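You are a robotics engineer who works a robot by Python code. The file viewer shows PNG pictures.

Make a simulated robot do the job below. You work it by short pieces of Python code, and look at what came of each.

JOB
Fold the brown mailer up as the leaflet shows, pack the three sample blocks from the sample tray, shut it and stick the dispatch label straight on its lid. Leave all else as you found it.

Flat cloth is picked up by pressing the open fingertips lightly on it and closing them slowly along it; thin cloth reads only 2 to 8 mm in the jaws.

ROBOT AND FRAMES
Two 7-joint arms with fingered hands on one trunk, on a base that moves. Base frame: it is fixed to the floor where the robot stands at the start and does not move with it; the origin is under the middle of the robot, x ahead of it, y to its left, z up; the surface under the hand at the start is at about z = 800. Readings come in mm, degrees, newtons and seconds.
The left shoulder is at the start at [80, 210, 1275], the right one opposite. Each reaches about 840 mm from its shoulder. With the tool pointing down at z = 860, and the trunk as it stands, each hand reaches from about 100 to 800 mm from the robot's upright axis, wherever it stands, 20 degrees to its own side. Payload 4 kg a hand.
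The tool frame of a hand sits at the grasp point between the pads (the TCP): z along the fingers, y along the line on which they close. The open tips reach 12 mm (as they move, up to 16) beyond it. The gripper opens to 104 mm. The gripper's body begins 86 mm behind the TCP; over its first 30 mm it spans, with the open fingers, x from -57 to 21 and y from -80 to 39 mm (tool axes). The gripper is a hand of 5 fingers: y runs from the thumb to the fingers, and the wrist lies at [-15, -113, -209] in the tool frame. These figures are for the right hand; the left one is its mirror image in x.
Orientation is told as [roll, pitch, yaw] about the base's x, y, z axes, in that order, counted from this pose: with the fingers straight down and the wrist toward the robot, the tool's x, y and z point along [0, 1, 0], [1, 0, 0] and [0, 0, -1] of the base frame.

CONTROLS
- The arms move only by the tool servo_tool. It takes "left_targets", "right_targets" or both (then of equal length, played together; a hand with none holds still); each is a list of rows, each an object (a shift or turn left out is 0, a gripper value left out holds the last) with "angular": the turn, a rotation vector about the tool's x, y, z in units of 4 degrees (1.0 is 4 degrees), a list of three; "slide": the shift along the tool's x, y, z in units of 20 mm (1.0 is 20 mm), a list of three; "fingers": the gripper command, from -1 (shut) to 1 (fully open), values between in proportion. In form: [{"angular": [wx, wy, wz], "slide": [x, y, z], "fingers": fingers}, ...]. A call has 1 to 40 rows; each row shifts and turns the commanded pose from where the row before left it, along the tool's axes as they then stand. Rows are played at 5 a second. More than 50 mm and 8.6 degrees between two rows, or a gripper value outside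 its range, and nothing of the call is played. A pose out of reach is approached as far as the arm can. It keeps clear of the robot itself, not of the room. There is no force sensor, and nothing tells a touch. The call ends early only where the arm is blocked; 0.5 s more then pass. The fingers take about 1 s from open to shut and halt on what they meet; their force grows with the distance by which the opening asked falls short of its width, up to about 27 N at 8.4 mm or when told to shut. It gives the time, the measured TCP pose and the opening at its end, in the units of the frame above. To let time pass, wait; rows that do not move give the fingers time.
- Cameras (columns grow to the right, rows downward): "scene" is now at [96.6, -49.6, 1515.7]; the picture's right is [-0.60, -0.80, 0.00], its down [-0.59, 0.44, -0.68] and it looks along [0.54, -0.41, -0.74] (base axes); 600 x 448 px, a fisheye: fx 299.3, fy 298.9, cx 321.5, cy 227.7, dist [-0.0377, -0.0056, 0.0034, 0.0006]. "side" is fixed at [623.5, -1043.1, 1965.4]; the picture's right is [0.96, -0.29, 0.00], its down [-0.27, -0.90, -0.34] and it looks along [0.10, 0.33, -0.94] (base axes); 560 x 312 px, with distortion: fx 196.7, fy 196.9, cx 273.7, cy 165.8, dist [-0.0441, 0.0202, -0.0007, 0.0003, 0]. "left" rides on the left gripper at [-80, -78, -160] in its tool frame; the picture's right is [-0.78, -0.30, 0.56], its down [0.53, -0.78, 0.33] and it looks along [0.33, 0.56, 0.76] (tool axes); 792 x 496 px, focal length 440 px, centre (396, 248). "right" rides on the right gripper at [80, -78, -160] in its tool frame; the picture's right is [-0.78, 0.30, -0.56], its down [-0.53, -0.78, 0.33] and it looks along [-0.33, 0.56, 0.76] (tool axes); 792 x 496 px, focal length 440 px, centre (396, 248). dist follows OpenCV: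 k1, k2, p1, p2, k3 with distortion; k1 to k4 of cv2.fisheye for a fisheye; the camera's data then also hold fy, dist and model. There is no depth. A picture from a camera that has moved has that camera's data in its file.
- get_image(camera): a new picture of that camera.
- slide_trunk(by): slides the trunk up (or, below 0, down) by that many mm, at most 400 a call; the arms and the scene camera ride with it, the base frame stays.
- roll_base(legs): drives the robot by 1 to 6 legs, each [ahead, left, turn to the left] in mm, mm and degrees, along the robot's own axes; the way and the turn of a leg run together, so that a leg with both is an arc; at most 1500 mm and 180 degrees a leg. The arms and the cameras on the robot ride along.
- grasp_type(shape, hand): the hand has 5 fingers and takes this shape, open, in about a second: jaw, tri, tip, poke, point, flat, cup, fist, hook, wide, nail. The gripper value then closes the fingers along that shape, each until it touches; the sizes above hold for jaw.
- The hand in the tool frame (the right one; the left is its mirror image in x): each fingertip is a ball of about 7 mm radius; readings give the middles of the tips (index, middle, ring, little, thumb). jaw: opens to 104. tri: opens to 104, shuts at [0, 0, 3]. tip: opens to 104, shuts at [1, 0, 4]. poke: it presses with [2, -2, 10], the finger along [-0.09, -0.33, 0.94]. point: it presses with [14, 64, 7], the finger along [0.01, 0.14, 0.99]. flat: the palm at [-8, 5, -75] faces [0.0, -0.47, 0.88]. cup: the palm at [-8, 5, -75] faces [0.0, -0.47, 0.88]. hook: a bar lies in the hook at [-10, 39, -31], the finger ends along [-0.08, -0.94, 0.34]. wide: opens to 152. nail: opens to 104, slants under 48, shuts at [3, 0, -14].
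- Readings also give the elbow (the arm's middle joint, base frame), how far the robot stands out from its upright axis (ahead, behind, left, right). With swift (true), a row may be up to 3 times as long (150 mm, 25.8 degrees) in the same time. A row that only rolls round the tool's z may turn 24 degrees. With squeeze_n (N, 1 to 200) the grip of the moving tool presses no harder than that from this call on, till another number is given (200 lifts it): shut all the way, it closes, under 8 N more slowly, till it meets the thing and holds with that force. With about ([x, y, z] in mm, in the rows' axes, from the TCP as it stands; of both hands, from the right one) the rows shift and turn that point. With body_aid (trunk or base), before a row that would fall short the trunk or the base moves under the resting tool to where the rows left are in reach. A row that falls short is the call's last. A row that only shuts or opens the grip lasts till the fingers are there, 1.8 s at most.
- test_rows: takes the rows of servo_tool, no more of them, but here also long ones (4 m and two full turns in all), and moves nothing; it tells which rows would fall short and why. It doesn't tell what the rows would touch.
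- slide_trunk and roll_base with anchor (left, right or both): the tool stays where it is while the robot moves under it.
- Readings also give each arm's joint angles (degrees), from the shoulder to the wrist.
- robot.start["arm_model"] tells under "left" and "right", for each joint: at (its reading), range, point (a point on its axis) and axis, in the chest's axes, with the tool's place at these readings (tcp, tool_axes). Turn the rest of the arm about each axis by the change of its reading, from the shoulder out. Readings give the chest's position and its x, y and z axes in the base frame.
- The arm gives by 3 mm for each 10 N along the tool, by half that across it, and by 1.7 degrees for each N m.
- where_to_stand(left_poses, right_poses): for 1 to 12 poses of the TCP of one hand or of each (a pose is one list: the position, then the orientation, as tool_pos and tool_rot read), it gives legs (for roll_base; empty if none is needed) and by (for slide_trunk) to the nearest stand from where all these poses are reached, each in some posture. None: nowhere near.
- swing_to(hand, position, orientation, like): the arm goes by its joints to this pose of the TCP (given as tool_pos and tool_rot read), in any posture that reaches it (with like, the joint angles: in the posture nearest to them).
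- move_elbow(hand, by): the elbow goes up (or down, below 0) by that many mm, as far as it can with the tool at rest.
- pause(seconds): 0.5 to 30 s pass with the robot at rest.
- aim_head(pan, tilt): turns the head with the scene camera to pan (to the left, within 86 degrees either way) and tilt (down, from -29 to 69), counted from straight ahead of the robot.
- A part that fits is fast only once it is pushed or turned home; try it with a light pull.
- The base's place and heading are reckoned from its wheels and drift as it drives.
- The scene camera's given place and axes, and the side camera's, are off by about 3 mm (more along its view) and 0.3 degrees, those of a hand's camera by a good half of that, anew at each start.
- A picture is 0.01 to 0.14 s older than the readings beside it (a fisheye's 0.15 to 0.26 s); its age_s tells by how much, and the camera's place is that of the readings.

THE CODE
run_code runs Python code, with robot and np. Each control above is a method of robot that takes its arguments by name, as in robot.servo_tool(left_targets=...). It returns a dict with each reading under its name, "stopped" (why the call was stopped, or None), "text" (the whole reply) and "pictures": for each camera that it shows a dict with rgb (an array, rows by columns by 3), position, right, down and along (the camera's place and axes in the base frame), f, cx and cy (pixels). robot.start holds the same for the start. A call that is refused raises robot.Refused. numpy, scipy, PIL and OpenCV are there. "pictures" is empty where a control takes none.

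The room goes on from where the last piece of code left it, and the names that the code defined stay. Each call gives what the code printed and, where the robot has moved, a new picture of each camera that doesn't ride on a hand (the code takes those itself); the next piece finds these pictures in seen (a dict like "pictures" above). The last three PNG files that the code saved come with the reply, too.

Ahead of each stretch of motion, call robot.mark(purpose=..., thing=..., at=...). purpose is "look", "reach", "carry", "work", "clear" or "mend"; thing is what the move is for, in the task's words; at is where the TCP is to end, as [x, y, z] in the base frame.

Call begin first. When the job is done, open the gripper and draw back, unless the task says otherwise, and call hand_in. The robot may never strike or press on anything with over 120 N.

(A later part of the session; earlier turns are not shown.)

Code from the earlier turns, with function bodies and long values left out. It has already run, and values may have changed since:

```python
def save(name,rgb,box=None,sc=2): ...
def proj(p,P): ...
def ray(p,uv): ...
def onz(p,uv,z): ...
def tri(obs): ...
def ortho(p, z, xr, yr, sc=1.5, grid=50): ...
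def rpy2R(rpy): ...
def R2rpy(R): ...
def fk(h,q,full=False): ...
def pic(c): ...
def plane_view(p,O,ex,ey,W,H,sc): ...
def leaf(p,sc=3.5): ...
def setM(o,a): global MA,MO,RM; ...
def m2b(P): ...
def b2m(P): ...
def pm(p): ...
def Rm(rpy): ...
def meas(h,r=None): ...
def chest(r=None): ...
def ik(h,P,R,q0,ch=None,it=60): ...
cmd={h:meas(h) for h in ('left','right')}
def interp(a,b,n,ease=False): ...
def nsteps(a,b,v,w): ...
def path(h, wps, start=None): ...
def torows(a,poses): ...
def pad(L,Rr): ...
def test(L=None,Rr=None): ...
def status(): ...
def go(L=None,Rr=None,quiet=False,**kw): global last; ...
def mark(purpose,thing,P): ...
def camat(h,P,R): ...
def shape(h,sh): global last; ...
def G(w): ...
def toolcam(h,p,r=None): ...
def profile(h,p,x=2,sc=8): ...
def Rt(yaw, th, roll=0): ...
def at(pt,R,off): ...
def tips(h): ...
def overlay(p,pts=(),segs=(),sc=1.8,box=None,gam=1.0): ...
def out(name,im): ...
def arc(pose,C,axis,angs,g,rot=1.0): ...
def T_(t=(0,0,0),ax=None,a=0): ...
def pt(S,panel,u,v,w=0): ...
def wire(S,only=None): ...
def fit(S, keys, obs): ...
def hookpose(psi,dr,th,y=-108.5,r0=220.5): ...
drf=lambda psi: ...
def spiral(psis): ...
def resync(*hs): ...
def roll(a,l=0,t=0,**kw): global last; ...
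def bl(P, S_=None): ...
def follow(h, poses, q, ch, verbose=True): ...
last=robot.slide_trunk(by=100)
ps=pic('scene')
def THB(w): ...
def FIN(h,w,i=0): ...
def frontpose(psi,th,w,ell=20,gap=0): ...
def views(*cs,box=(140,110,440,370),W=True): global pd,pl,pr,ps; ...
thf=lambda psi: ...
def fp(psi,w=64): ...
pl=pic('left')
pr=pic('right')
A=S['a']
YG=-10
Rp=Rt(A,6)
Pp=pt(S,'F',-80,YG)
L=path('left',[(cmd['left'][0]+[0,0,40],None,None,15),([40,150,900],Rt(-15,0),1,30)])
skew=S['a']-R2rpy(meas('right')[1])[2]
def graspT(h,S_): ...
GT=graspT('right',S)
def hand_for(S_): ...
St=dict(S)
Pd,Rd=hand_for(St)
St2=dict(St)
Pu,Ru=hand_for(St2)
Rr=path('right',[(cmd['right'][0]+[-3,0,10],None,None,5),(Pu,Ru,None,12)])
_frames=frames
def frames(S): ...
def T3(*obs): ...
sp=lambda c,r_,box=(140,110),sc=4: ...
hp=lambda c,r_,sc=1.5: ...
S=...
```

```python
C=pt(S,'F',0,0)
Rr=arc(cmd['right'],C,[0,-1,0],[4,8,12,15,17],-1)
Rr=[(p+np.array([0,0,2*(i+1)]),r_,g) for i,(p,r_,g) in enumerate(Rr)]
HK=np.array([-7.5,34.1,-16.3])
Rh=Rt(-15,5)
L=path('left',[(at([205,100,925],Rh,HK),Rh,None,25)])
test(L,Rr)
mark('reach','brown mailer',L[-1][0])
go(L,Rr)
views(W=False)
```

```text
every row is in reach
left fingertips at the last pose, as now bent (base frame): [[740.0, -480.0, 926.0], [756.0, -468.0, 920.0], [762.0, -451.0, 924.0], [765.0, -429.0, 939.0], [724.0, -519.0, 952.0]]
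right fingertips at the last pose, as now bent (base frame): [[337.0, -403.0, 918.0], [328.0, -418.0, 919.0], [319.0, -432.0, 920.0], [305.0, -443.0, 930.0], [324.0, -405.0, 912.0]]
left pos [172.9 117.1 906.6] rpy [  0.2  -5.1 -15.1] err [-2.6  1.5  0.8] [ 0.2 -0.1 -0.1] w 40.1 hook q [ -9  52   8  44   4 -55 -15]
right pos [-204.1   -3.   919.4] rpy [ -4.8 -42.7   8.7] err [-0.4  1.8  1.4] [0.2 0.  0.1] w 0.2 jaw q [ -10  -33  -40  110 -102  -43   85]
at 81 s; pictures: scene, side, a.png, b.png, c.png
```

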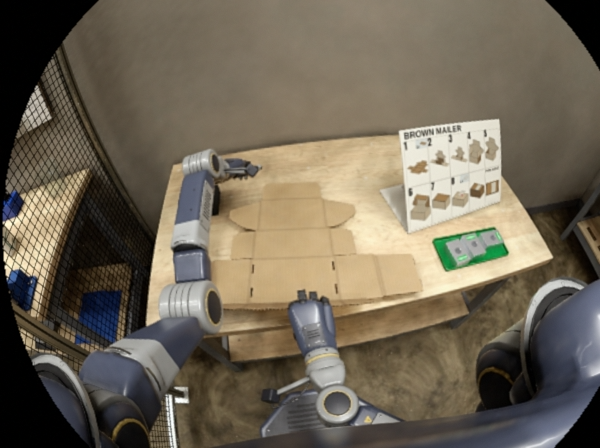

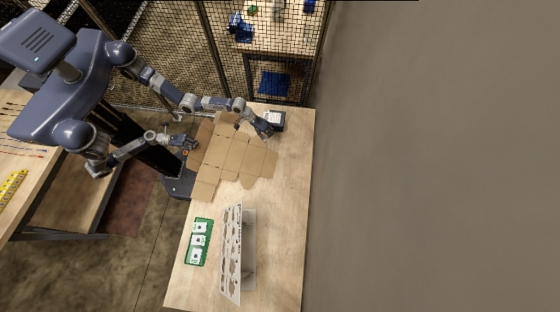

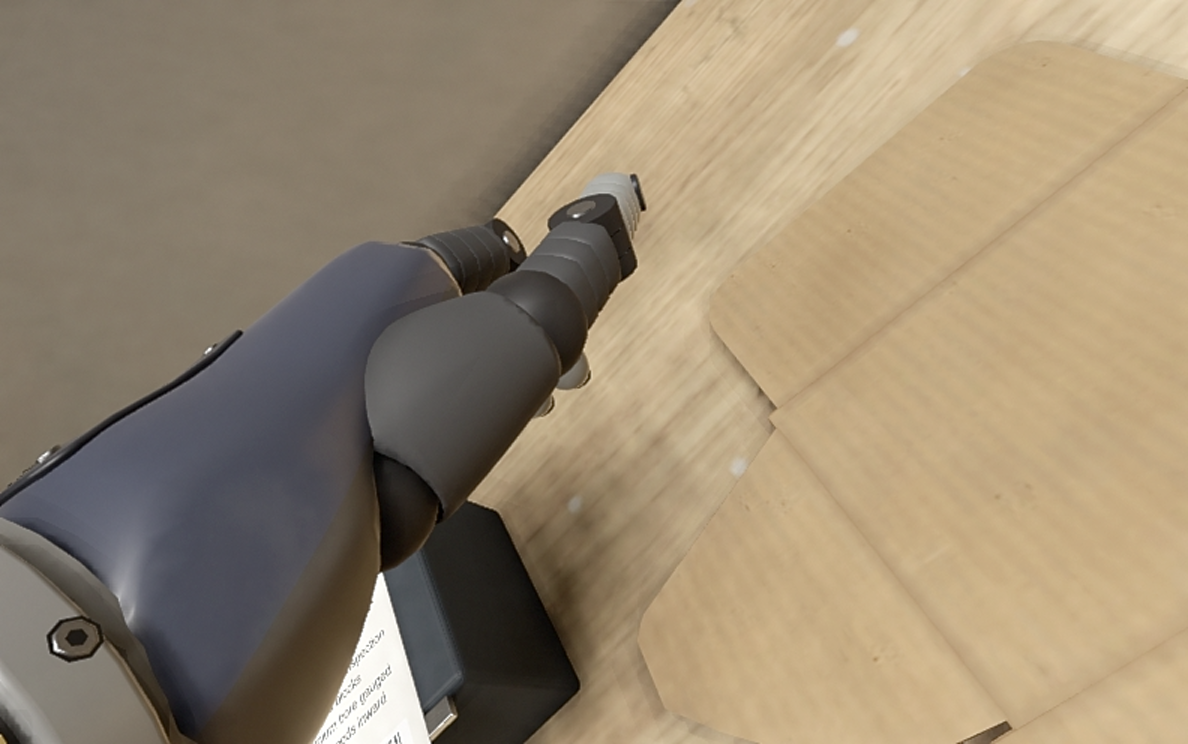

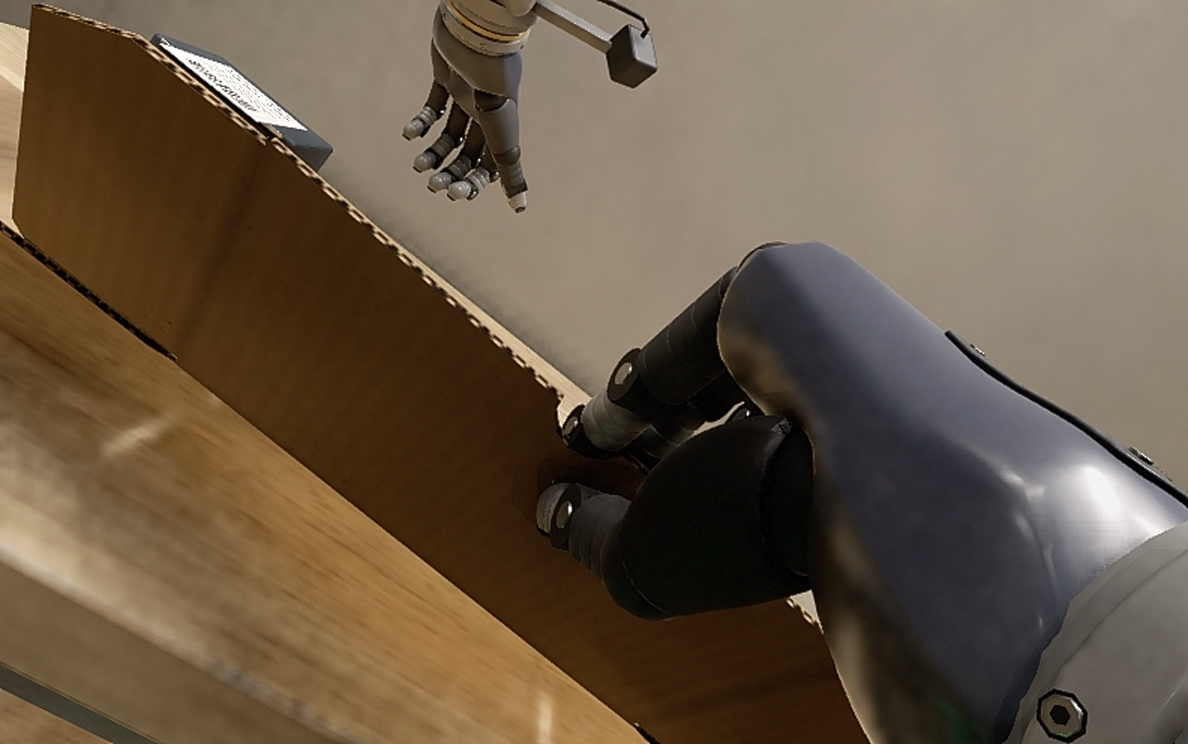

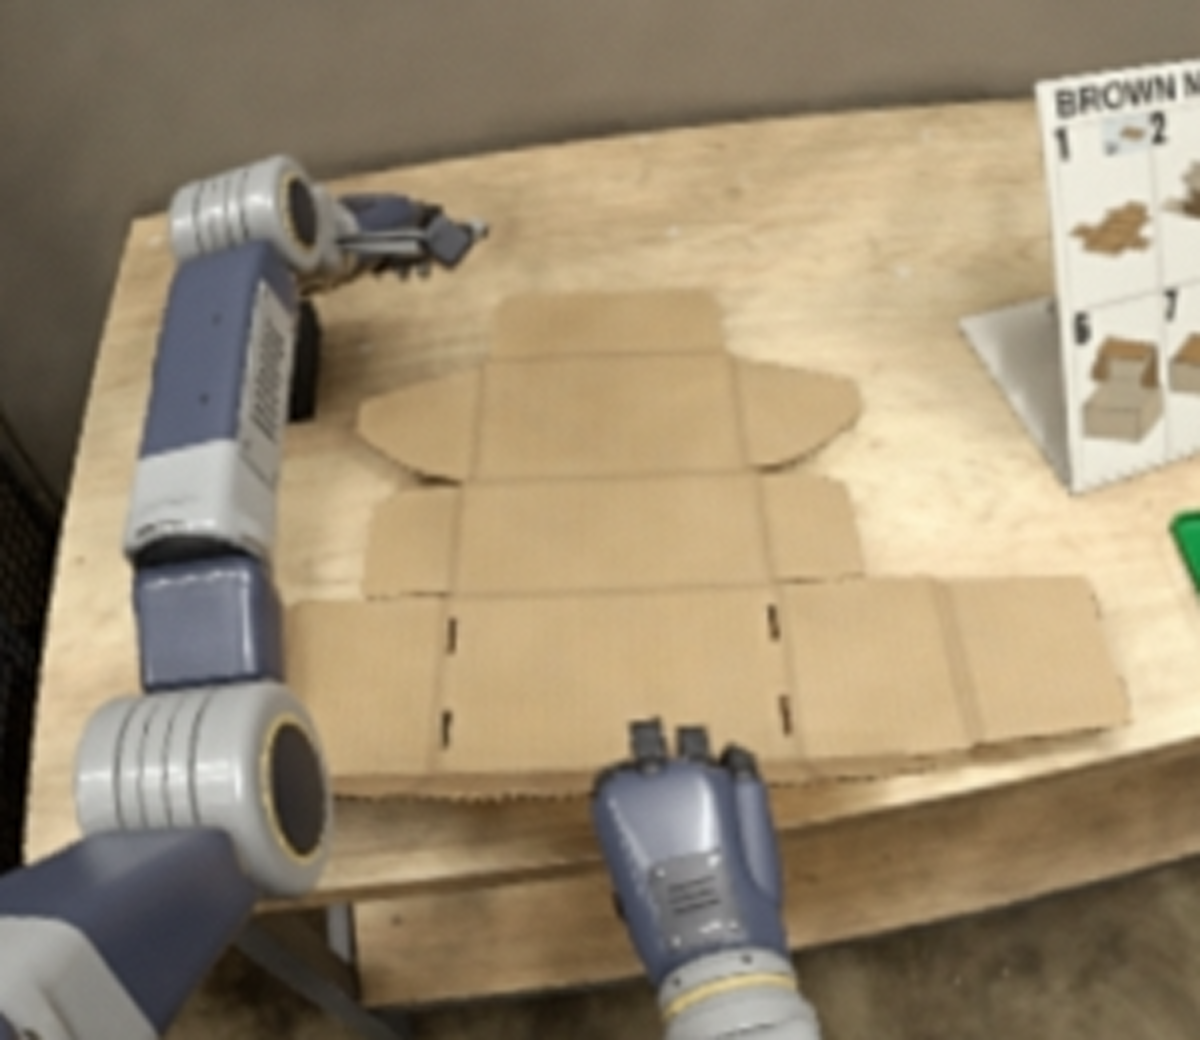

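```python
S.update(F=55)
S=fit(S,['x','y','z','a','p','q','F','B','lid'],[(pl,'lid',(2,97),hp(1008,724)),(pl,'lid',(123.5,97),hp(775,428)),(pl,'dL',(58,93),hp(664,709)),(pr,'F',(-101.5,105),hp(272,139)),(pr,'base',(-67,106),hp(176,359)),(pr,'F',(-101.5,11),hp(558,398)),(ps,'base',(66.5,-106),sp(776,581+5)),(ps,'base',(66.5,106),sp(446,593+5)),(ps,'lid',(130.5,-96),sp(727,350+5)),(ps,'lid',(2,97),sp(462,481+5))])
for k,uv in [('base',(-66.5,0)),('base',(66.5,0)),('lid',(0,0)),('dL',(118,15)),('tuck',(79.5,0))]: print(k,pt(S,k,*uv).round(1))
views()
```

```text
{'x': -96.4, 'y': 2.3, 'z': 846.7, 'a': -5.7, 'p': -3.6, 'q': 2.0, 'F': 56.9, 'B': -6.3, 'lid': 4.0} res [-0.8  1.9  0.4 -0.2 -0.5 -1.3 -0.5  1.2  0.5 -0.1  0.7 -0.8 -0.5  0.5
 -0.2 -0.1  1.3  1.1  2.5  0.2]
base [-162.4    8.8  851. ]
base [-30.3  -4.3 842.5]
lid [ 70.2 -13.9 824.9]
dL [198.3  85.8 816.6]
tuck [278.1 -34.2 803.3]
at 81 s; pictures: a.png, b.png, c.png
```

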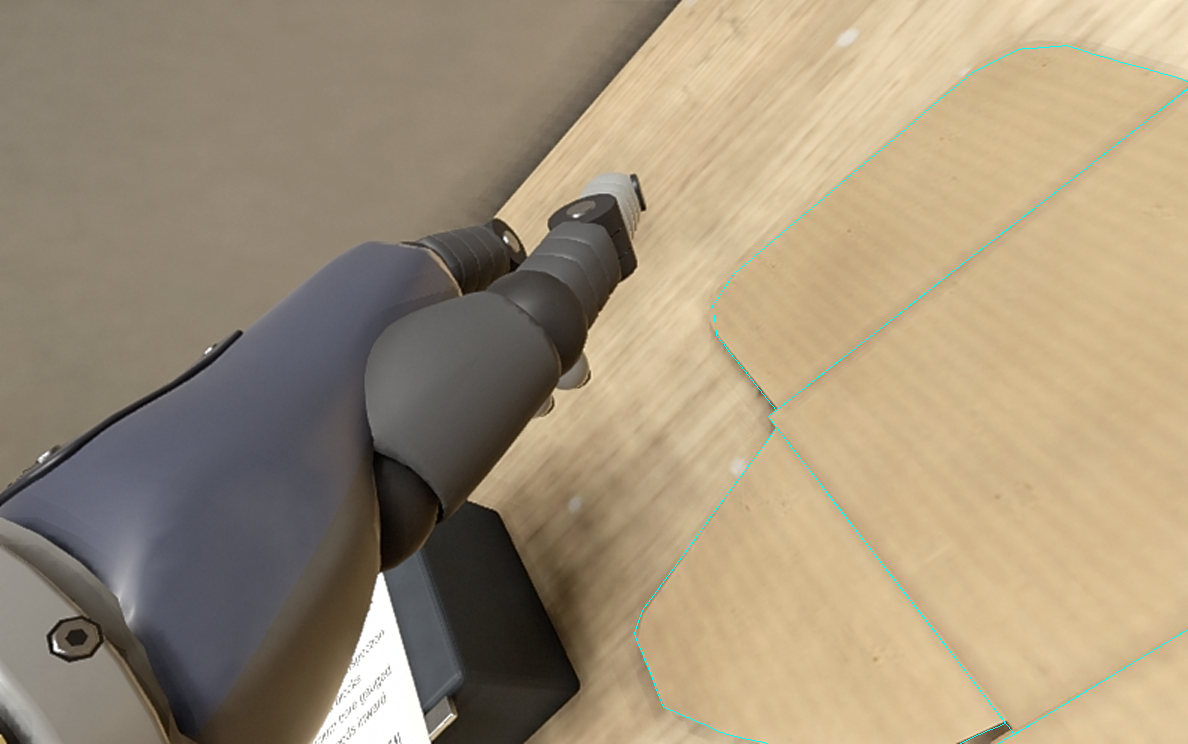

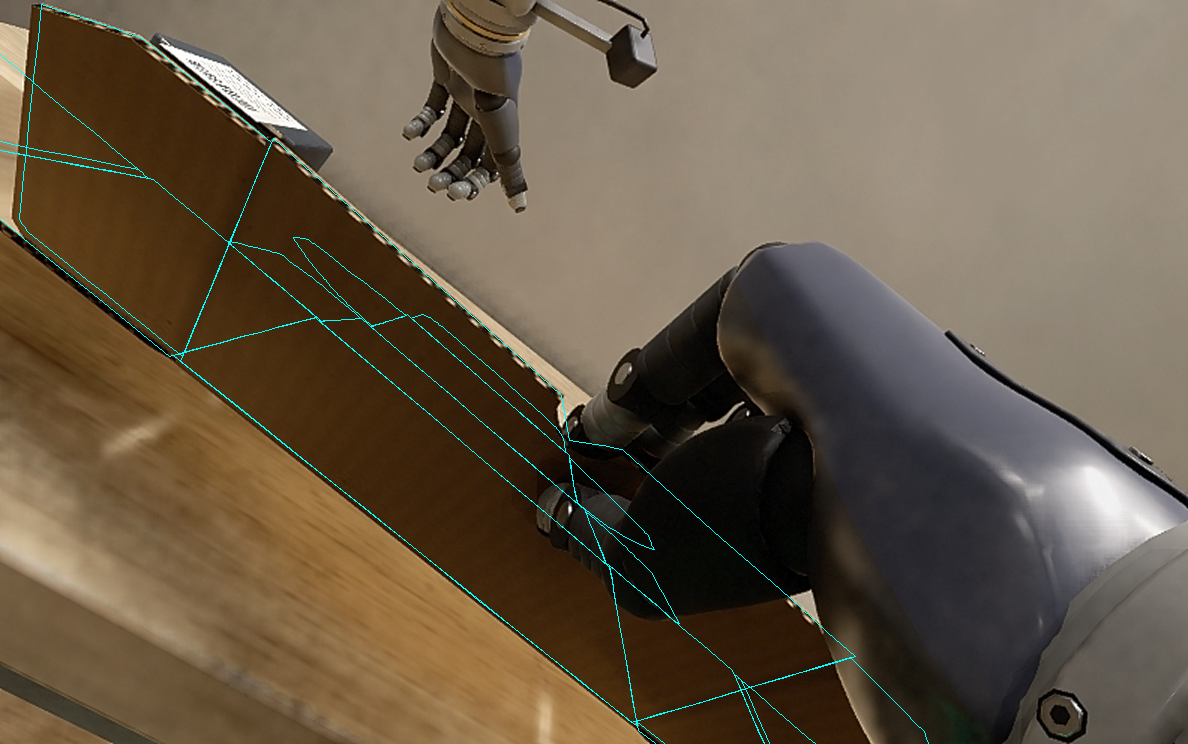

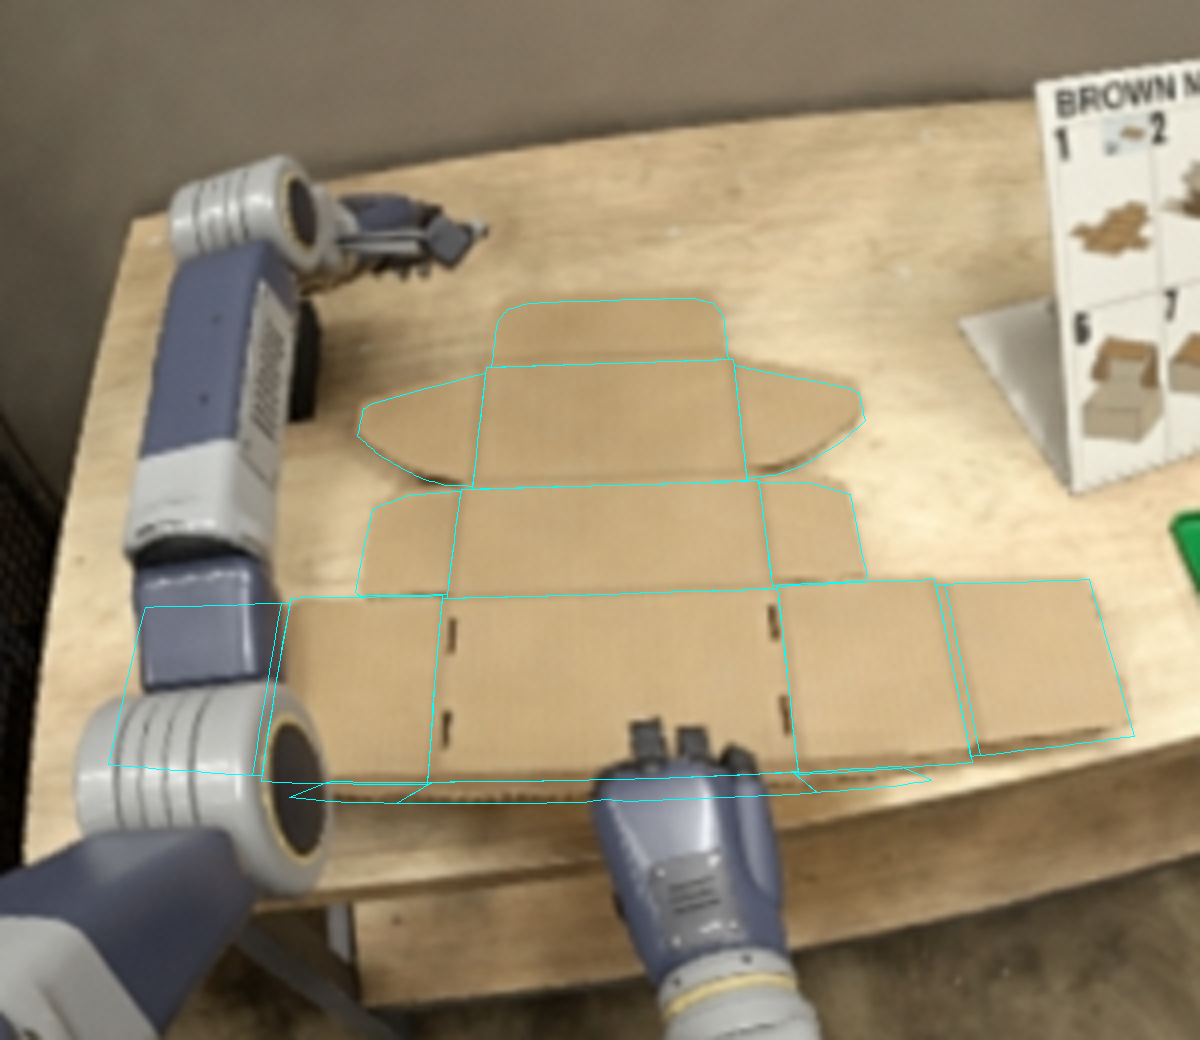

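```python
C=pt(S,'tuck',79.5,0)
Rr=arc(cmd['right'],C,[0,1,0],np.linspace(1.5,10.5,7),-1)
Rr=[(p+np.array([-2*(i+1),0,0]),r_,g) for i,(p,r_,g) in enumerate(Rr)]
Rh=Rt(-25,3)
L=path('left',[(at([208,91,870],Rh,HK),Rh,None,12)])
test(L,Rr+[])
test(path('left',[(at([203,91,817],Rh,HK),Rh,None,12)]))
go(L,Rr)
views(W=False)
```

```text
every row is in reach
left fingertips at the last pose, as now bent (base frame): [[739.0, -489.0, 871.0], [756.0, -480.0, 865.0], [765.0, -464.0, 869.0], [773.0, -443.0, 885.0], [717.0, -526.0, 897.0]]
right fingertips at the last pose, as now bent (base frame): [[350.0, -410.0, 1003.0], [342.0, -425.0, 1004.0], [333.0, -439.0, 1006.0], [321.0, -450.0, 1017.0], [336.0, -410.0, 998.0]]
every row is in reach
left fingertips at the last pose, as now bent (base frame): [[735.0, -487.0, 818.0], [752.0, -478.0, 811.0], [761.0, -462.0, 816.0], [768.0, -441.0, 832.0], [712.0, -524.0, 844.0]]
left pos [179.2 112.9 852.6] rpy [  0.3  -3.2 -24.8] err [-1.9  1.   0.7] [ 0.2 -0.3  0.2] w 40.1 hook q [ -6  57   8  26  13 -47 -32]
right pos [-188.6   -4.2 1005.5] rpy [ -2.9 -32.4   7.5] err [0.1 0.6 1.7] [ 0.3 -0.1  0. ] w 0.2 jaw q [ 11 -28 -63 128 -67 -54  37]
at 83 s; pictures: scene, side, a.png, b.png, c.png
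```

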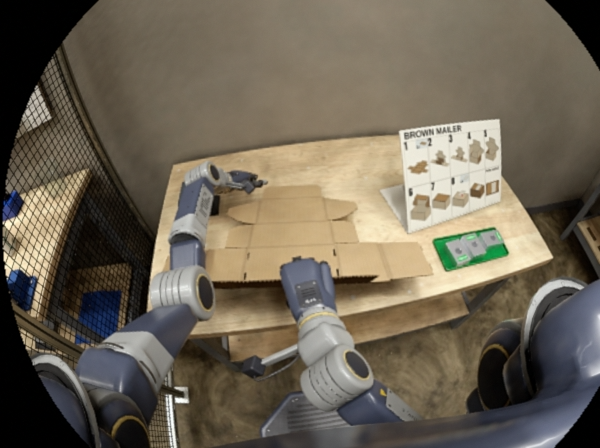

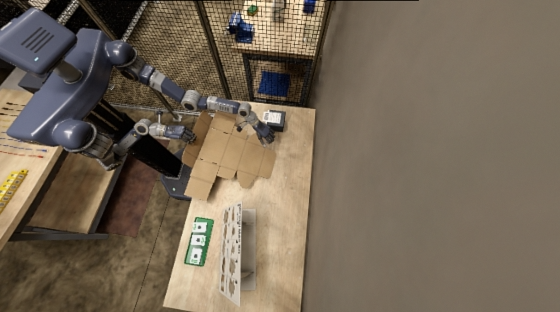

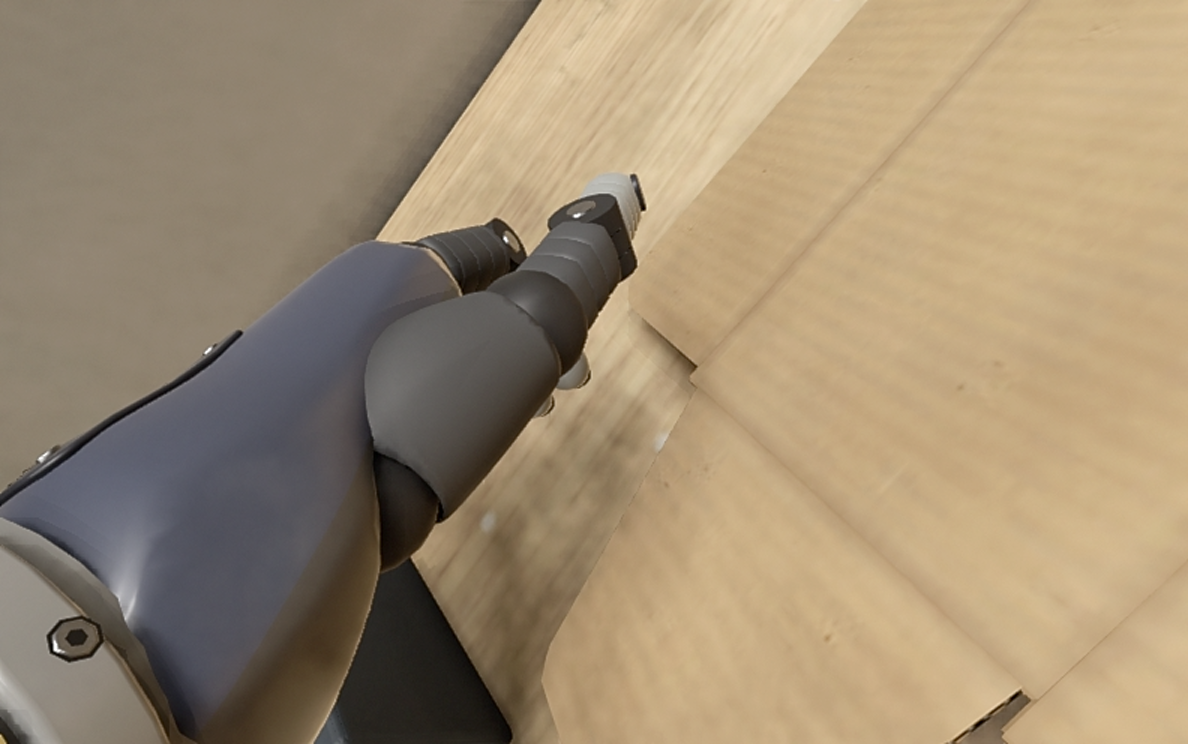

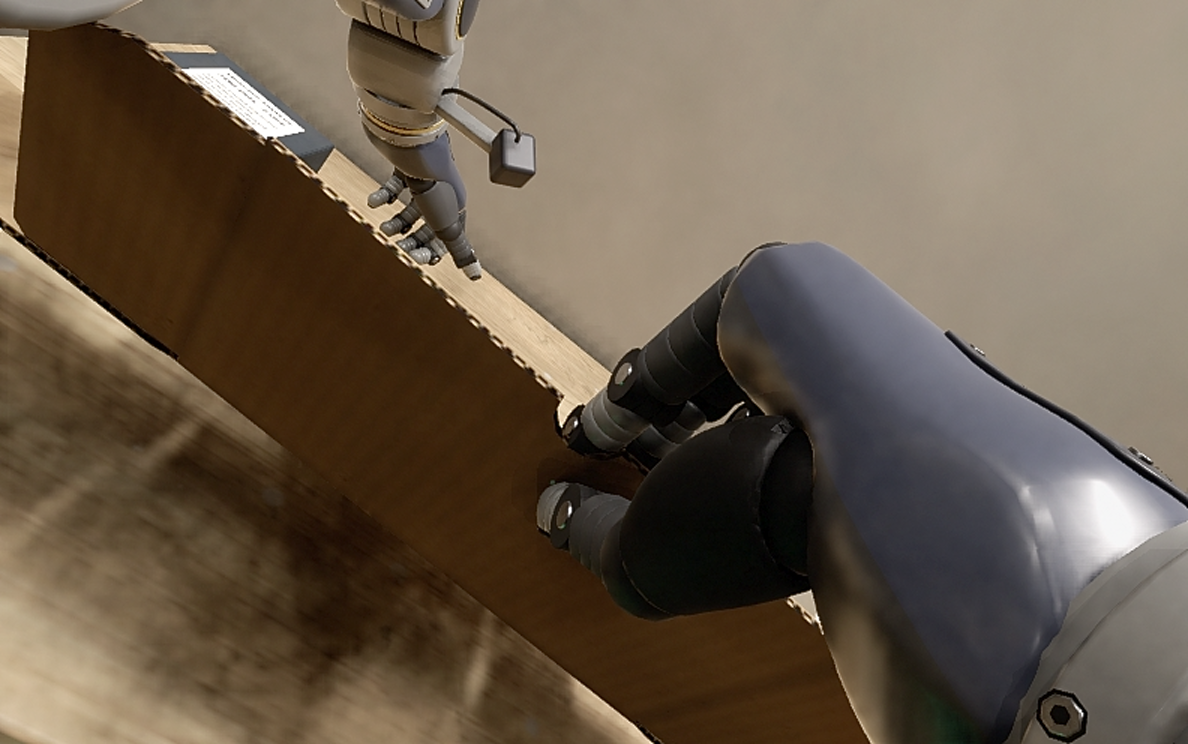

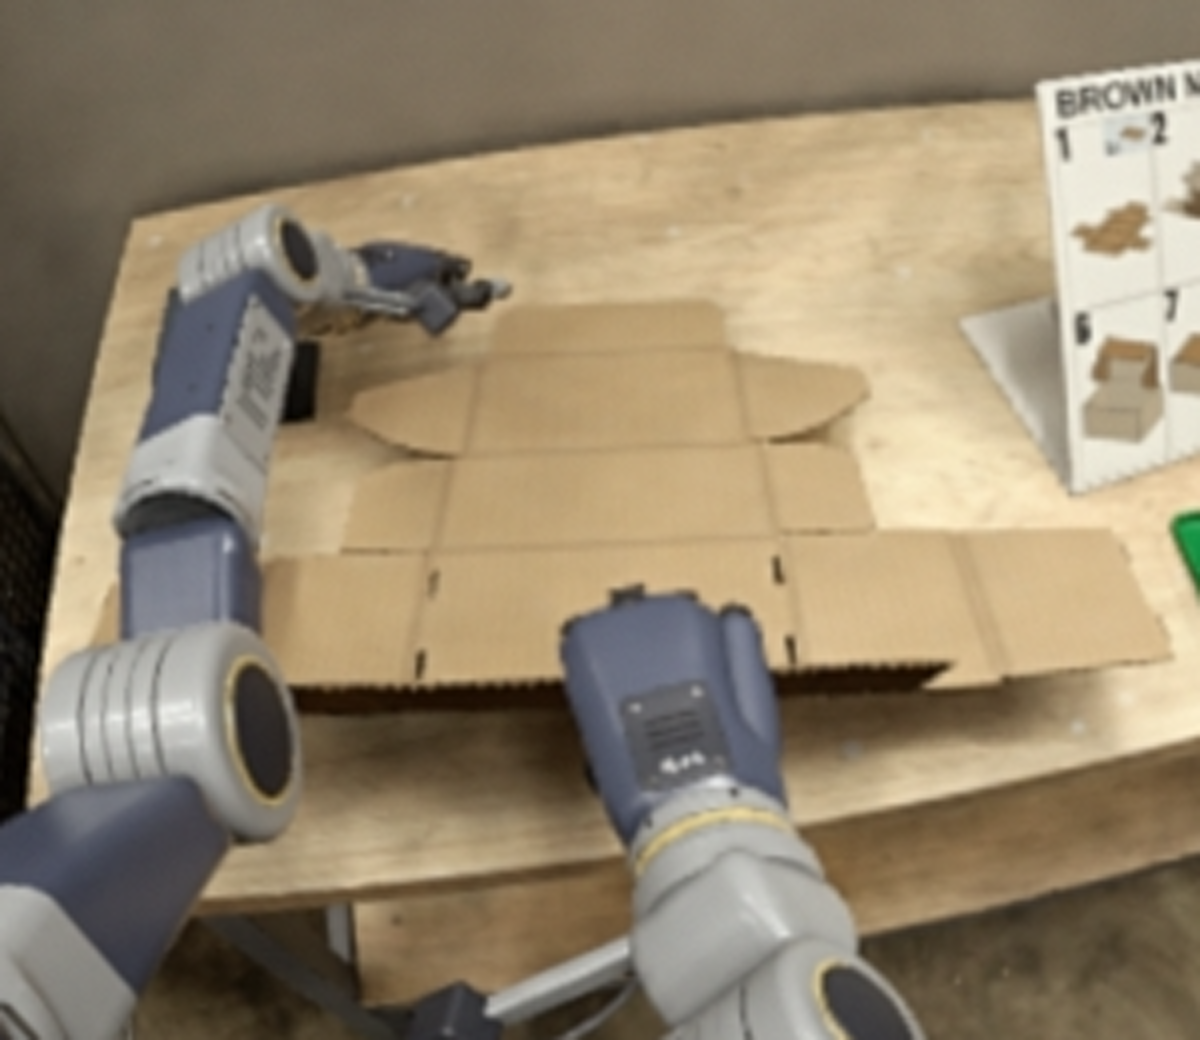

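```python
S.update(z=915,p=-14,x=-97)
S=fit(S,['x','y','z','a','p','q','F','B','lid'],[(pl,'lid',(2,97),hp(1021,692)),(pl,'lid',(123.5,97),hp(694,387)),(pl,'dL',(88,93),hp(542,679)),(pr,'F',(-101.5,105),hp(272,139)),(pr,'base',(-67,106),hp(176,356)),(pr,'F',(-101.5,11),hp(558,398)),(ps,'base',(66.5,-106),sp(782,534+5)),(ps,'base',(66.5,106),sp(427,550+5)),(ps,'lid',(130.5,-96),sp(732,350+5)),(ps,'lid',(2,97),sp(452,457+5))])
for k,uv in [('base',(-66.5,0)),('base',(66.5,0)),('lid',(0,0)),('dL',(116,21)),('tuck',(79.5,0)),('eFL',(-85,62)),('eFL',(-98,37))]: print(k,pt(S,k,*uv).round(1))
print(b2m(last['left_elbow']))
follow('left',[(at([203,91,817],Rh,HK),Rh),(at([175,91,817],Rh,HK),Rh)],np.array(last['left_joint angles']),chest())
views('left','side')
```

```text
{'x': -95.2, 'y': 1.7, 'z': 914.5, 'a': -5.5, 'p': -15.4, 'q': 0.9, 'F': 54.8, 'B': -2.5, 'lid': 0.7} res [-0.8  2.4  1.8  1.3 -1.6 -3.5 -1.3  1.1  1.1  1.4  1.7 -1.2 -1.   0.2
  0.5 -0.2  0.4 -0.4  2.6 -0.9]
base [-159.     7.8  932.2]
base [-31.4  -4.5 896.8]
lid [ 65.7 -13.8 865.2]
dL [187.7  92.8 832.5]
tuck [265.2 -32.9 802.8]
eFL [-171.   175.7 1014.6]
eFL [-177.9  151.1 1026.5]
[-233.21166927  181.84236492 1073.3       ]
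l [176. 112. 799.] [ -5  61  10   7  16 -34 -39] miss 0.1 elbow [-217.  189. 1093.] wrist [  70.  178. 1002.]
l [148. 112. 799.] [ -7  49   9  29  15 -43 -35] miss 0.0 elbow [-256.  185. 1044.] wrist [  42.  178. 1002.]
at 83 s; pictures: a.png, b.png
```

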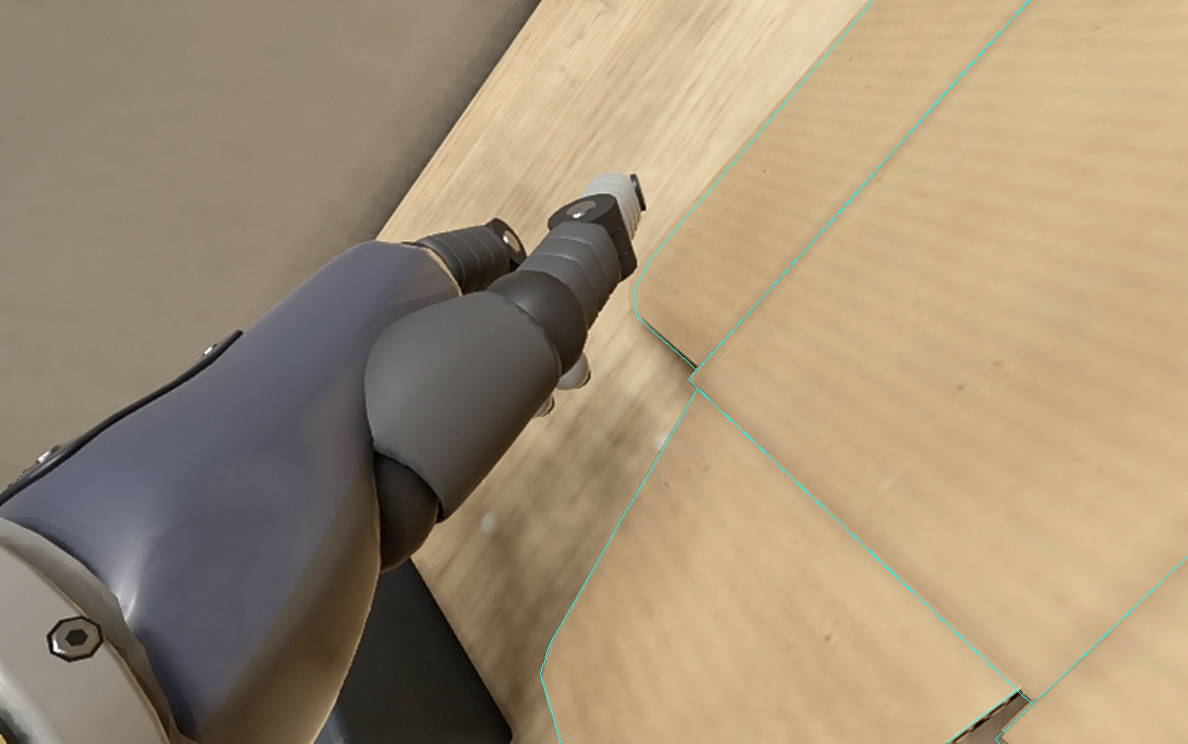

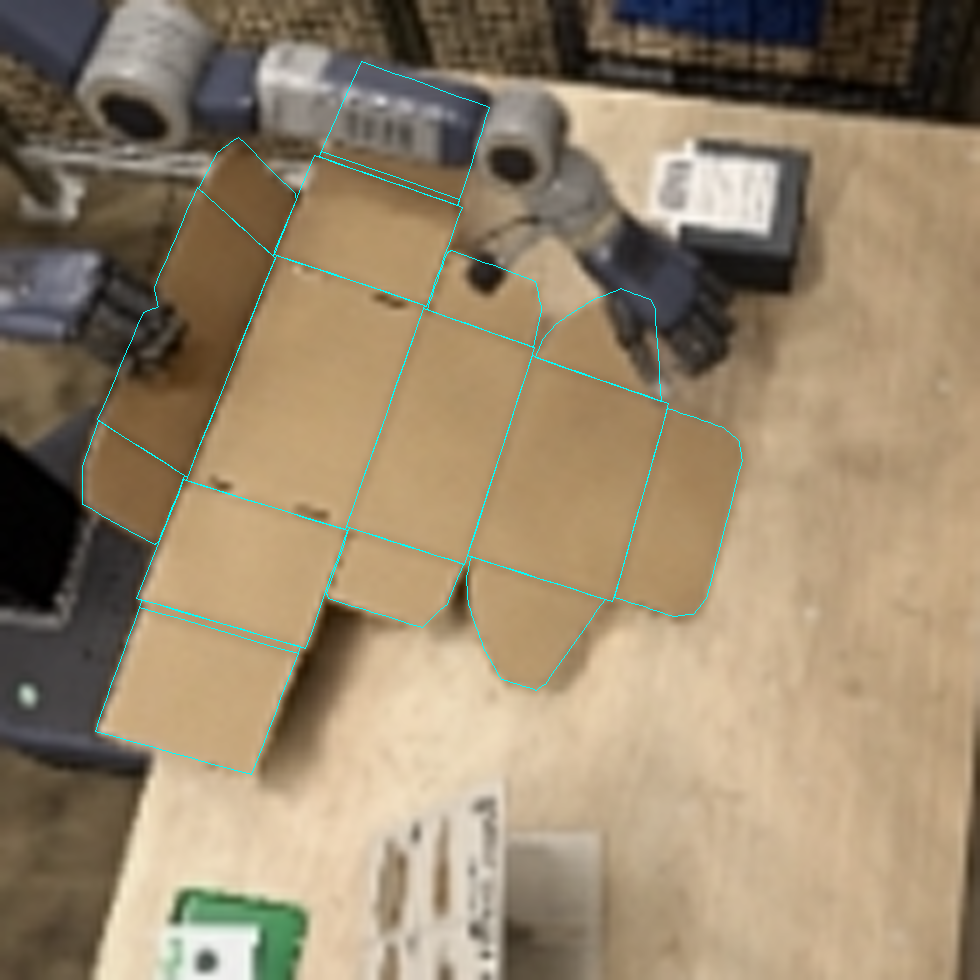

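```python
GT=graspT('right',S)
L=path('left',[(at([201,92,835],Rh,HK),Rh,None,14),(at([200,92,817.5],Rh,HK),Rh,None,7),(at([173,94,817.5],Rh,HK),Rh,None,7)])
go(L); print(tips('left').round(1))
St=dict(S); St.update(x=-86,y=1.5,a=-5.5,z=801.5,p=0,q=0,F=84)
Pd,Rd=hand_for(St); print(Pd.round(1),R2rpy(Rd).round(1))
views('left','right',W=False)
```

```text
left pos [143.2 116.9 799.2] rpy [  0.2  -3.  -24.9] err [-2.9  2.1 -0.2] [ 0.2 -0.1  0.1] w 40.1 hook q [ -7  47   9  33  15 -44 -35]
right pos [-191.    -4.4 1004.2] rpy [ -3.2 -32.    7.8] err [-2.2  0.4  0.4] [-0.   0.3  0.2] w 0.2 jaw q [ 11 -28 -63 128 -67 -54  37]
[[170.   96.1 817.4]
 [180.9 111.9 811.6]
 [182.1 129.6 816.2]
 [180.  151.3 831.5]
 [163.8  52.7 843.2]]
[-163.5   -5.   879.6] [ -0.5 -18.8   6.8]
at 86 s; pictures: scene, side, a.png, b.png
```

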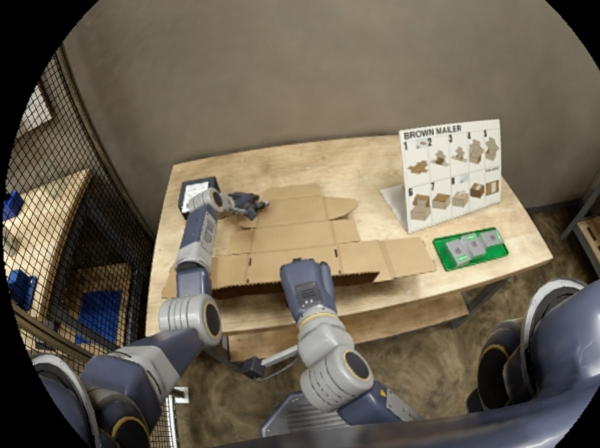

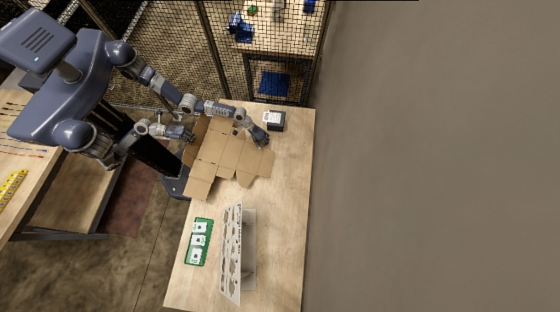

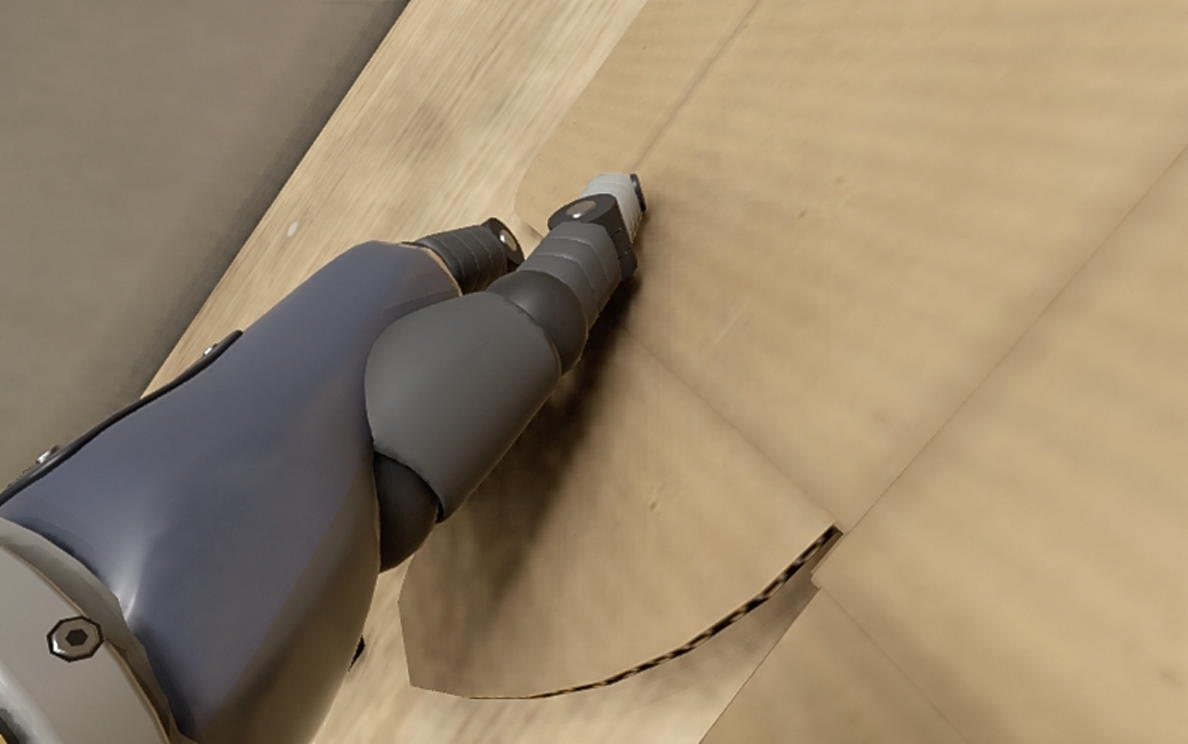

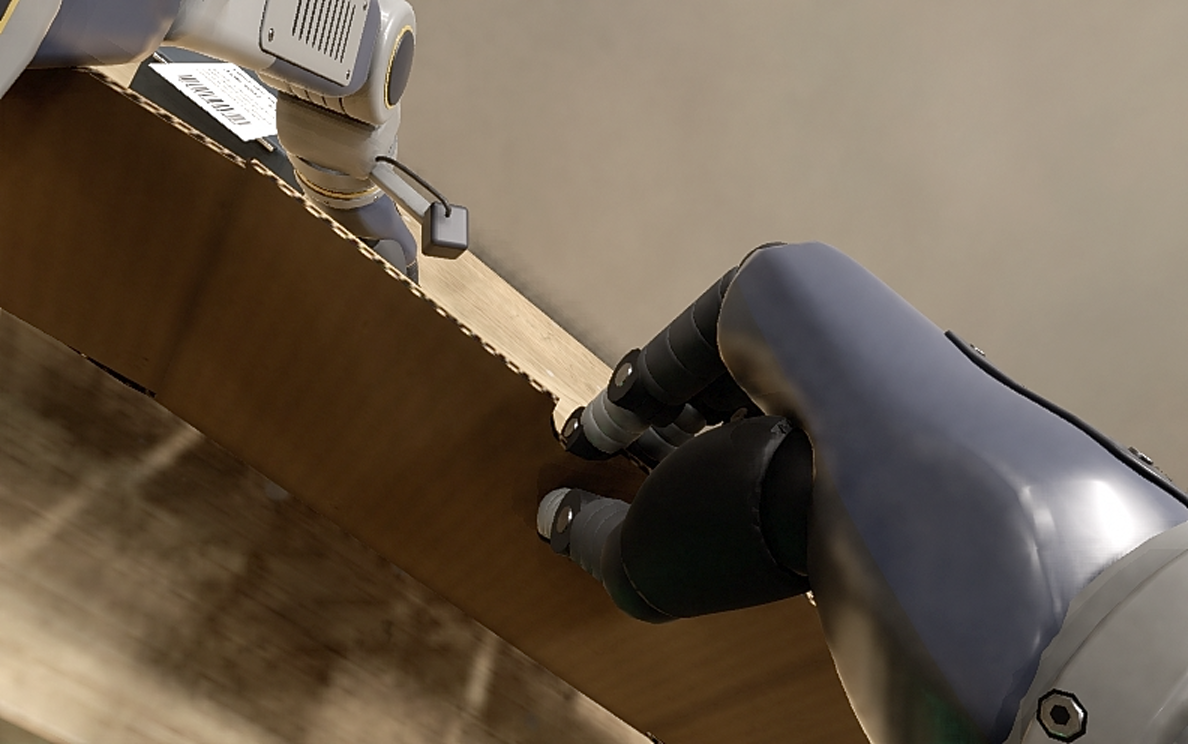

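```python
S=fit(S,['x','y','z','a','p','q','F','B','lid'],[(pl,'lid',(2,97),hp(834,525)),(pl,'dL',(88,93),hp(411,685)),(pl,'B',(102,105),hp(813,577)),(pr,'F',(-101.5,105),hp(254,163)),(pr,'base',(-67,106),hp(154,395)),(pr,'F',(-101.5,11),hp(553,398)),(ps,'base',(66.5,-106),(336.5,243)),(ps,'lid',(130.5,-96),(324.5,197.8))])
print(pt(S,'dL',116,21).round(1))
GT=graspT('right',S)
St=dict(S); St.update(x=-86,y=1.5,a=S['a'],z=802,p=0,q=0,F=82)
Pd,Rd=hand_for(St); print(Pd.round(1),R2rpy(Rd).round(1))
out('a.png',overlay(pl,segs=wire(S),sc=1.5,gam=.8)); out('b.png',overlay(ps,segs=wire(S),sc=4,box=(140,110,440,370)))
```

```text
{'x': -111.3, 'y': -1.7, 'z': 938.6, 'a': -5.3, 'p': 10.5, 'q': -1.2, 'F': 86.9, 'B': -40.1, 'lid': -9.5} res [  8.   -6.7   8.7 -16.9 -13.7  15.    3.6  -1.6  -2.    1.7   5.7   8.5
   1.1  -8.1   2.1  12.4]
[143.3  89.8 824.7]
[-159.2   -3.5  880.5] [ -0.5 -26.7   6.6]
at 86 s; pictures: a.png, b.png
```

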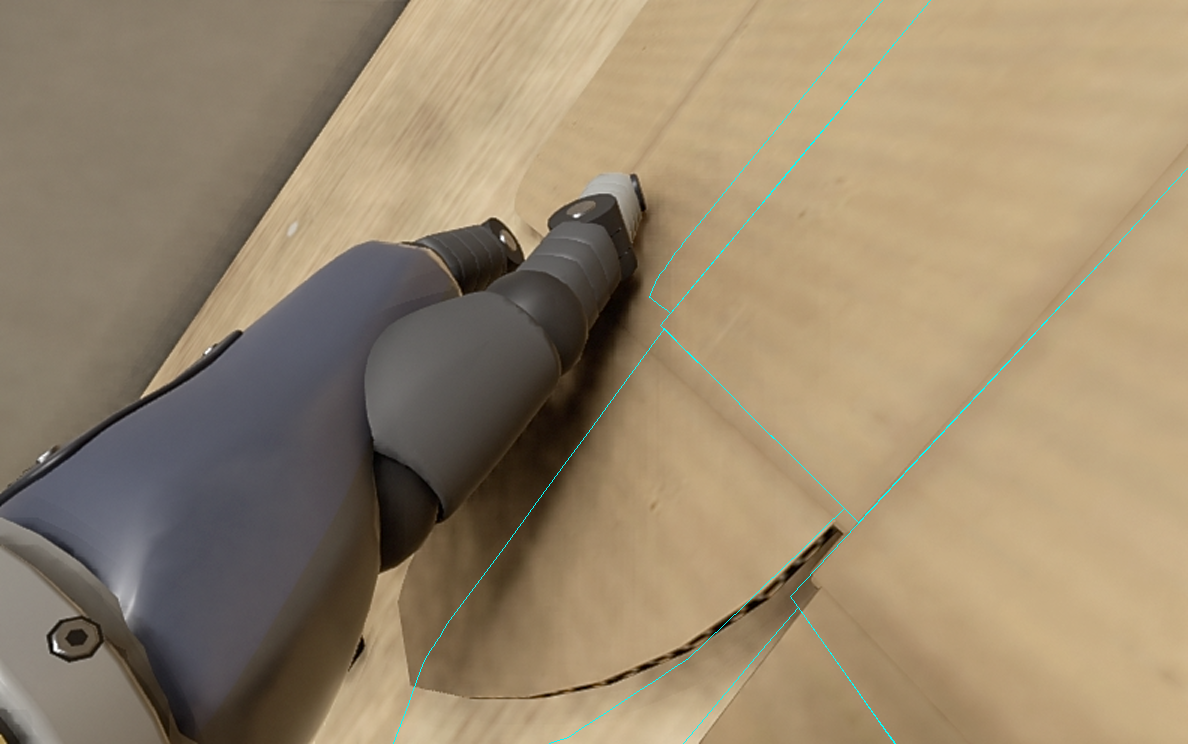

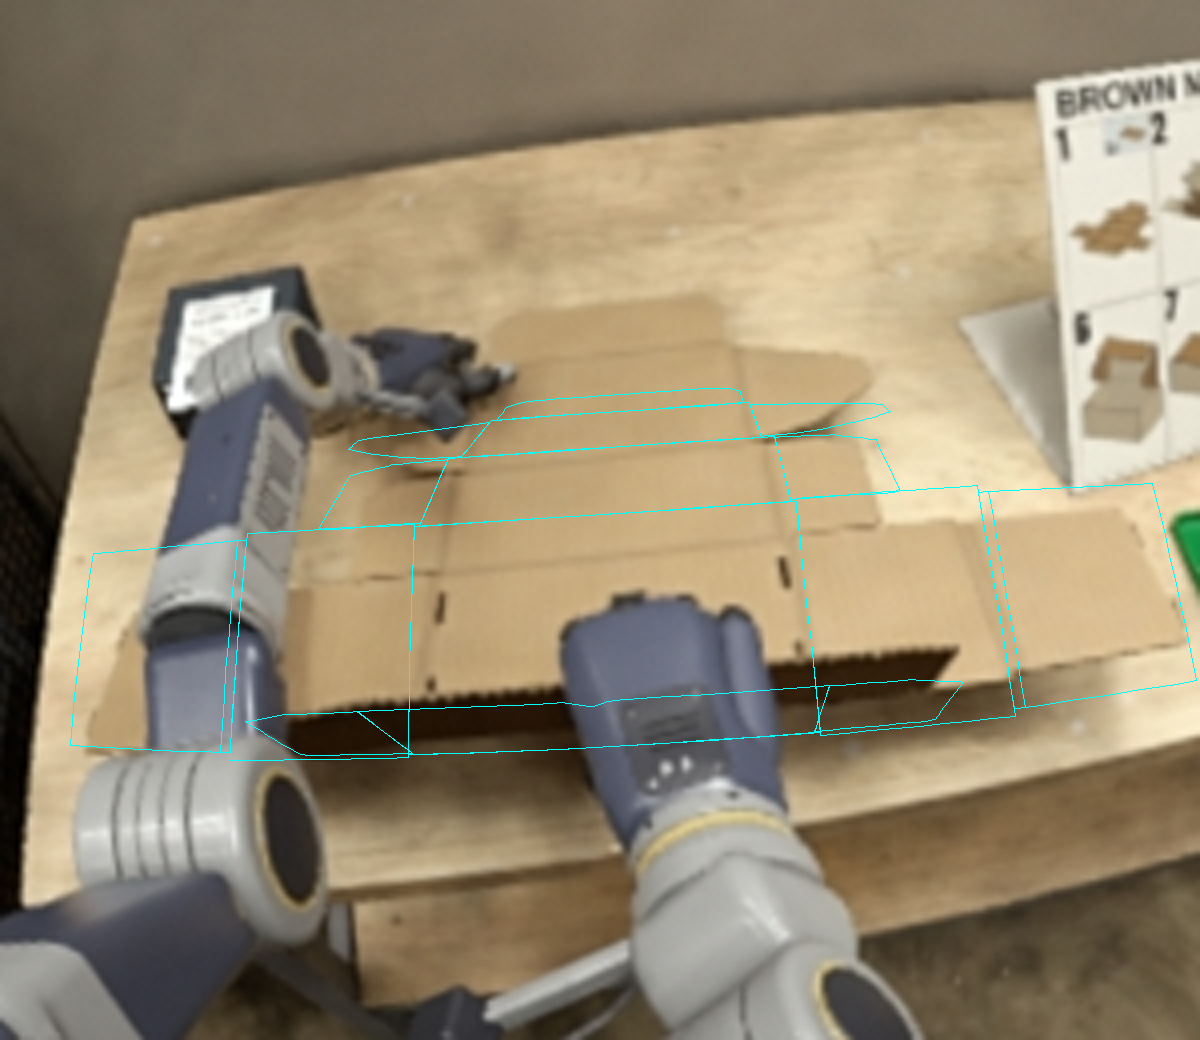

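```python
S.update(x=-95,y=2,z=912,a=-5,p=-15,q=-4,F=58,B=-2,lid=0,dL=10)
S=fit(S,['x','y','z','a','p','q','F','B','lid','dL'],[(pl,'lid',(2,97),hp(834,525)),(pl,'dL',(88,93),hp(399,598)),(pl,'dL',(58,93),hp(411,685)),(pl,'B',(102,105),hp(813,577)),(pr,'F',(-101.5,105),hp(254,163)),(pr,'base',(-67,106),hp(154,395)),(pr,'F',(-101.5,11),hp(553,398)),(ps,'base',(66.5,-106),sp(795,537+5)),(ps,'lid',(130.5,-96),sp(738,345+5)),(ps,'base',(66.5,106),sp(438,572+5)),(ps,'lid',(2,97),sp(462,471+5))])
print(pt(S,'dL',116,21).round(1))
GT=graspT('right',S)
St=dict(S); St.update(x=-86,y=1.5,a=-5,z=802,p=0,q=0,F=82)
Pd,Rd=hand_for(St); print(Pd.round(1),R2rpy(Rd).round(1))
out('a.png',overlay(pl,segs=wire(S),sc=1.5,gam=.8)); out('b.png',overlay(ps,segs=wire(S),sc=4,box=(140,110,440,370)))
```

```text
{'x': -106.0, 'y': -1.2, 'z': 911.6, 'a': -4.9, 'p': -12.8, 'q': -2.6, 'F': 63.3, 'B': -3.8, 'lid': 0.1, 'dL': -0.2} res [ 1.5 -0.3  1.1 -3.2  0.1 -0.4 -2.7  2.7 -0.6 -0.4  0.3  1.7  2.2  0.5
 -2.6  0.3 -0.5  0.  -0.8 -0.2  1.  -0.4]
[176.1  92.1 829.5]
[-165.    -5.3  881. ] [  0.9 -26.7   4.9]
at 86 s; pictures: a.png, b.png
```

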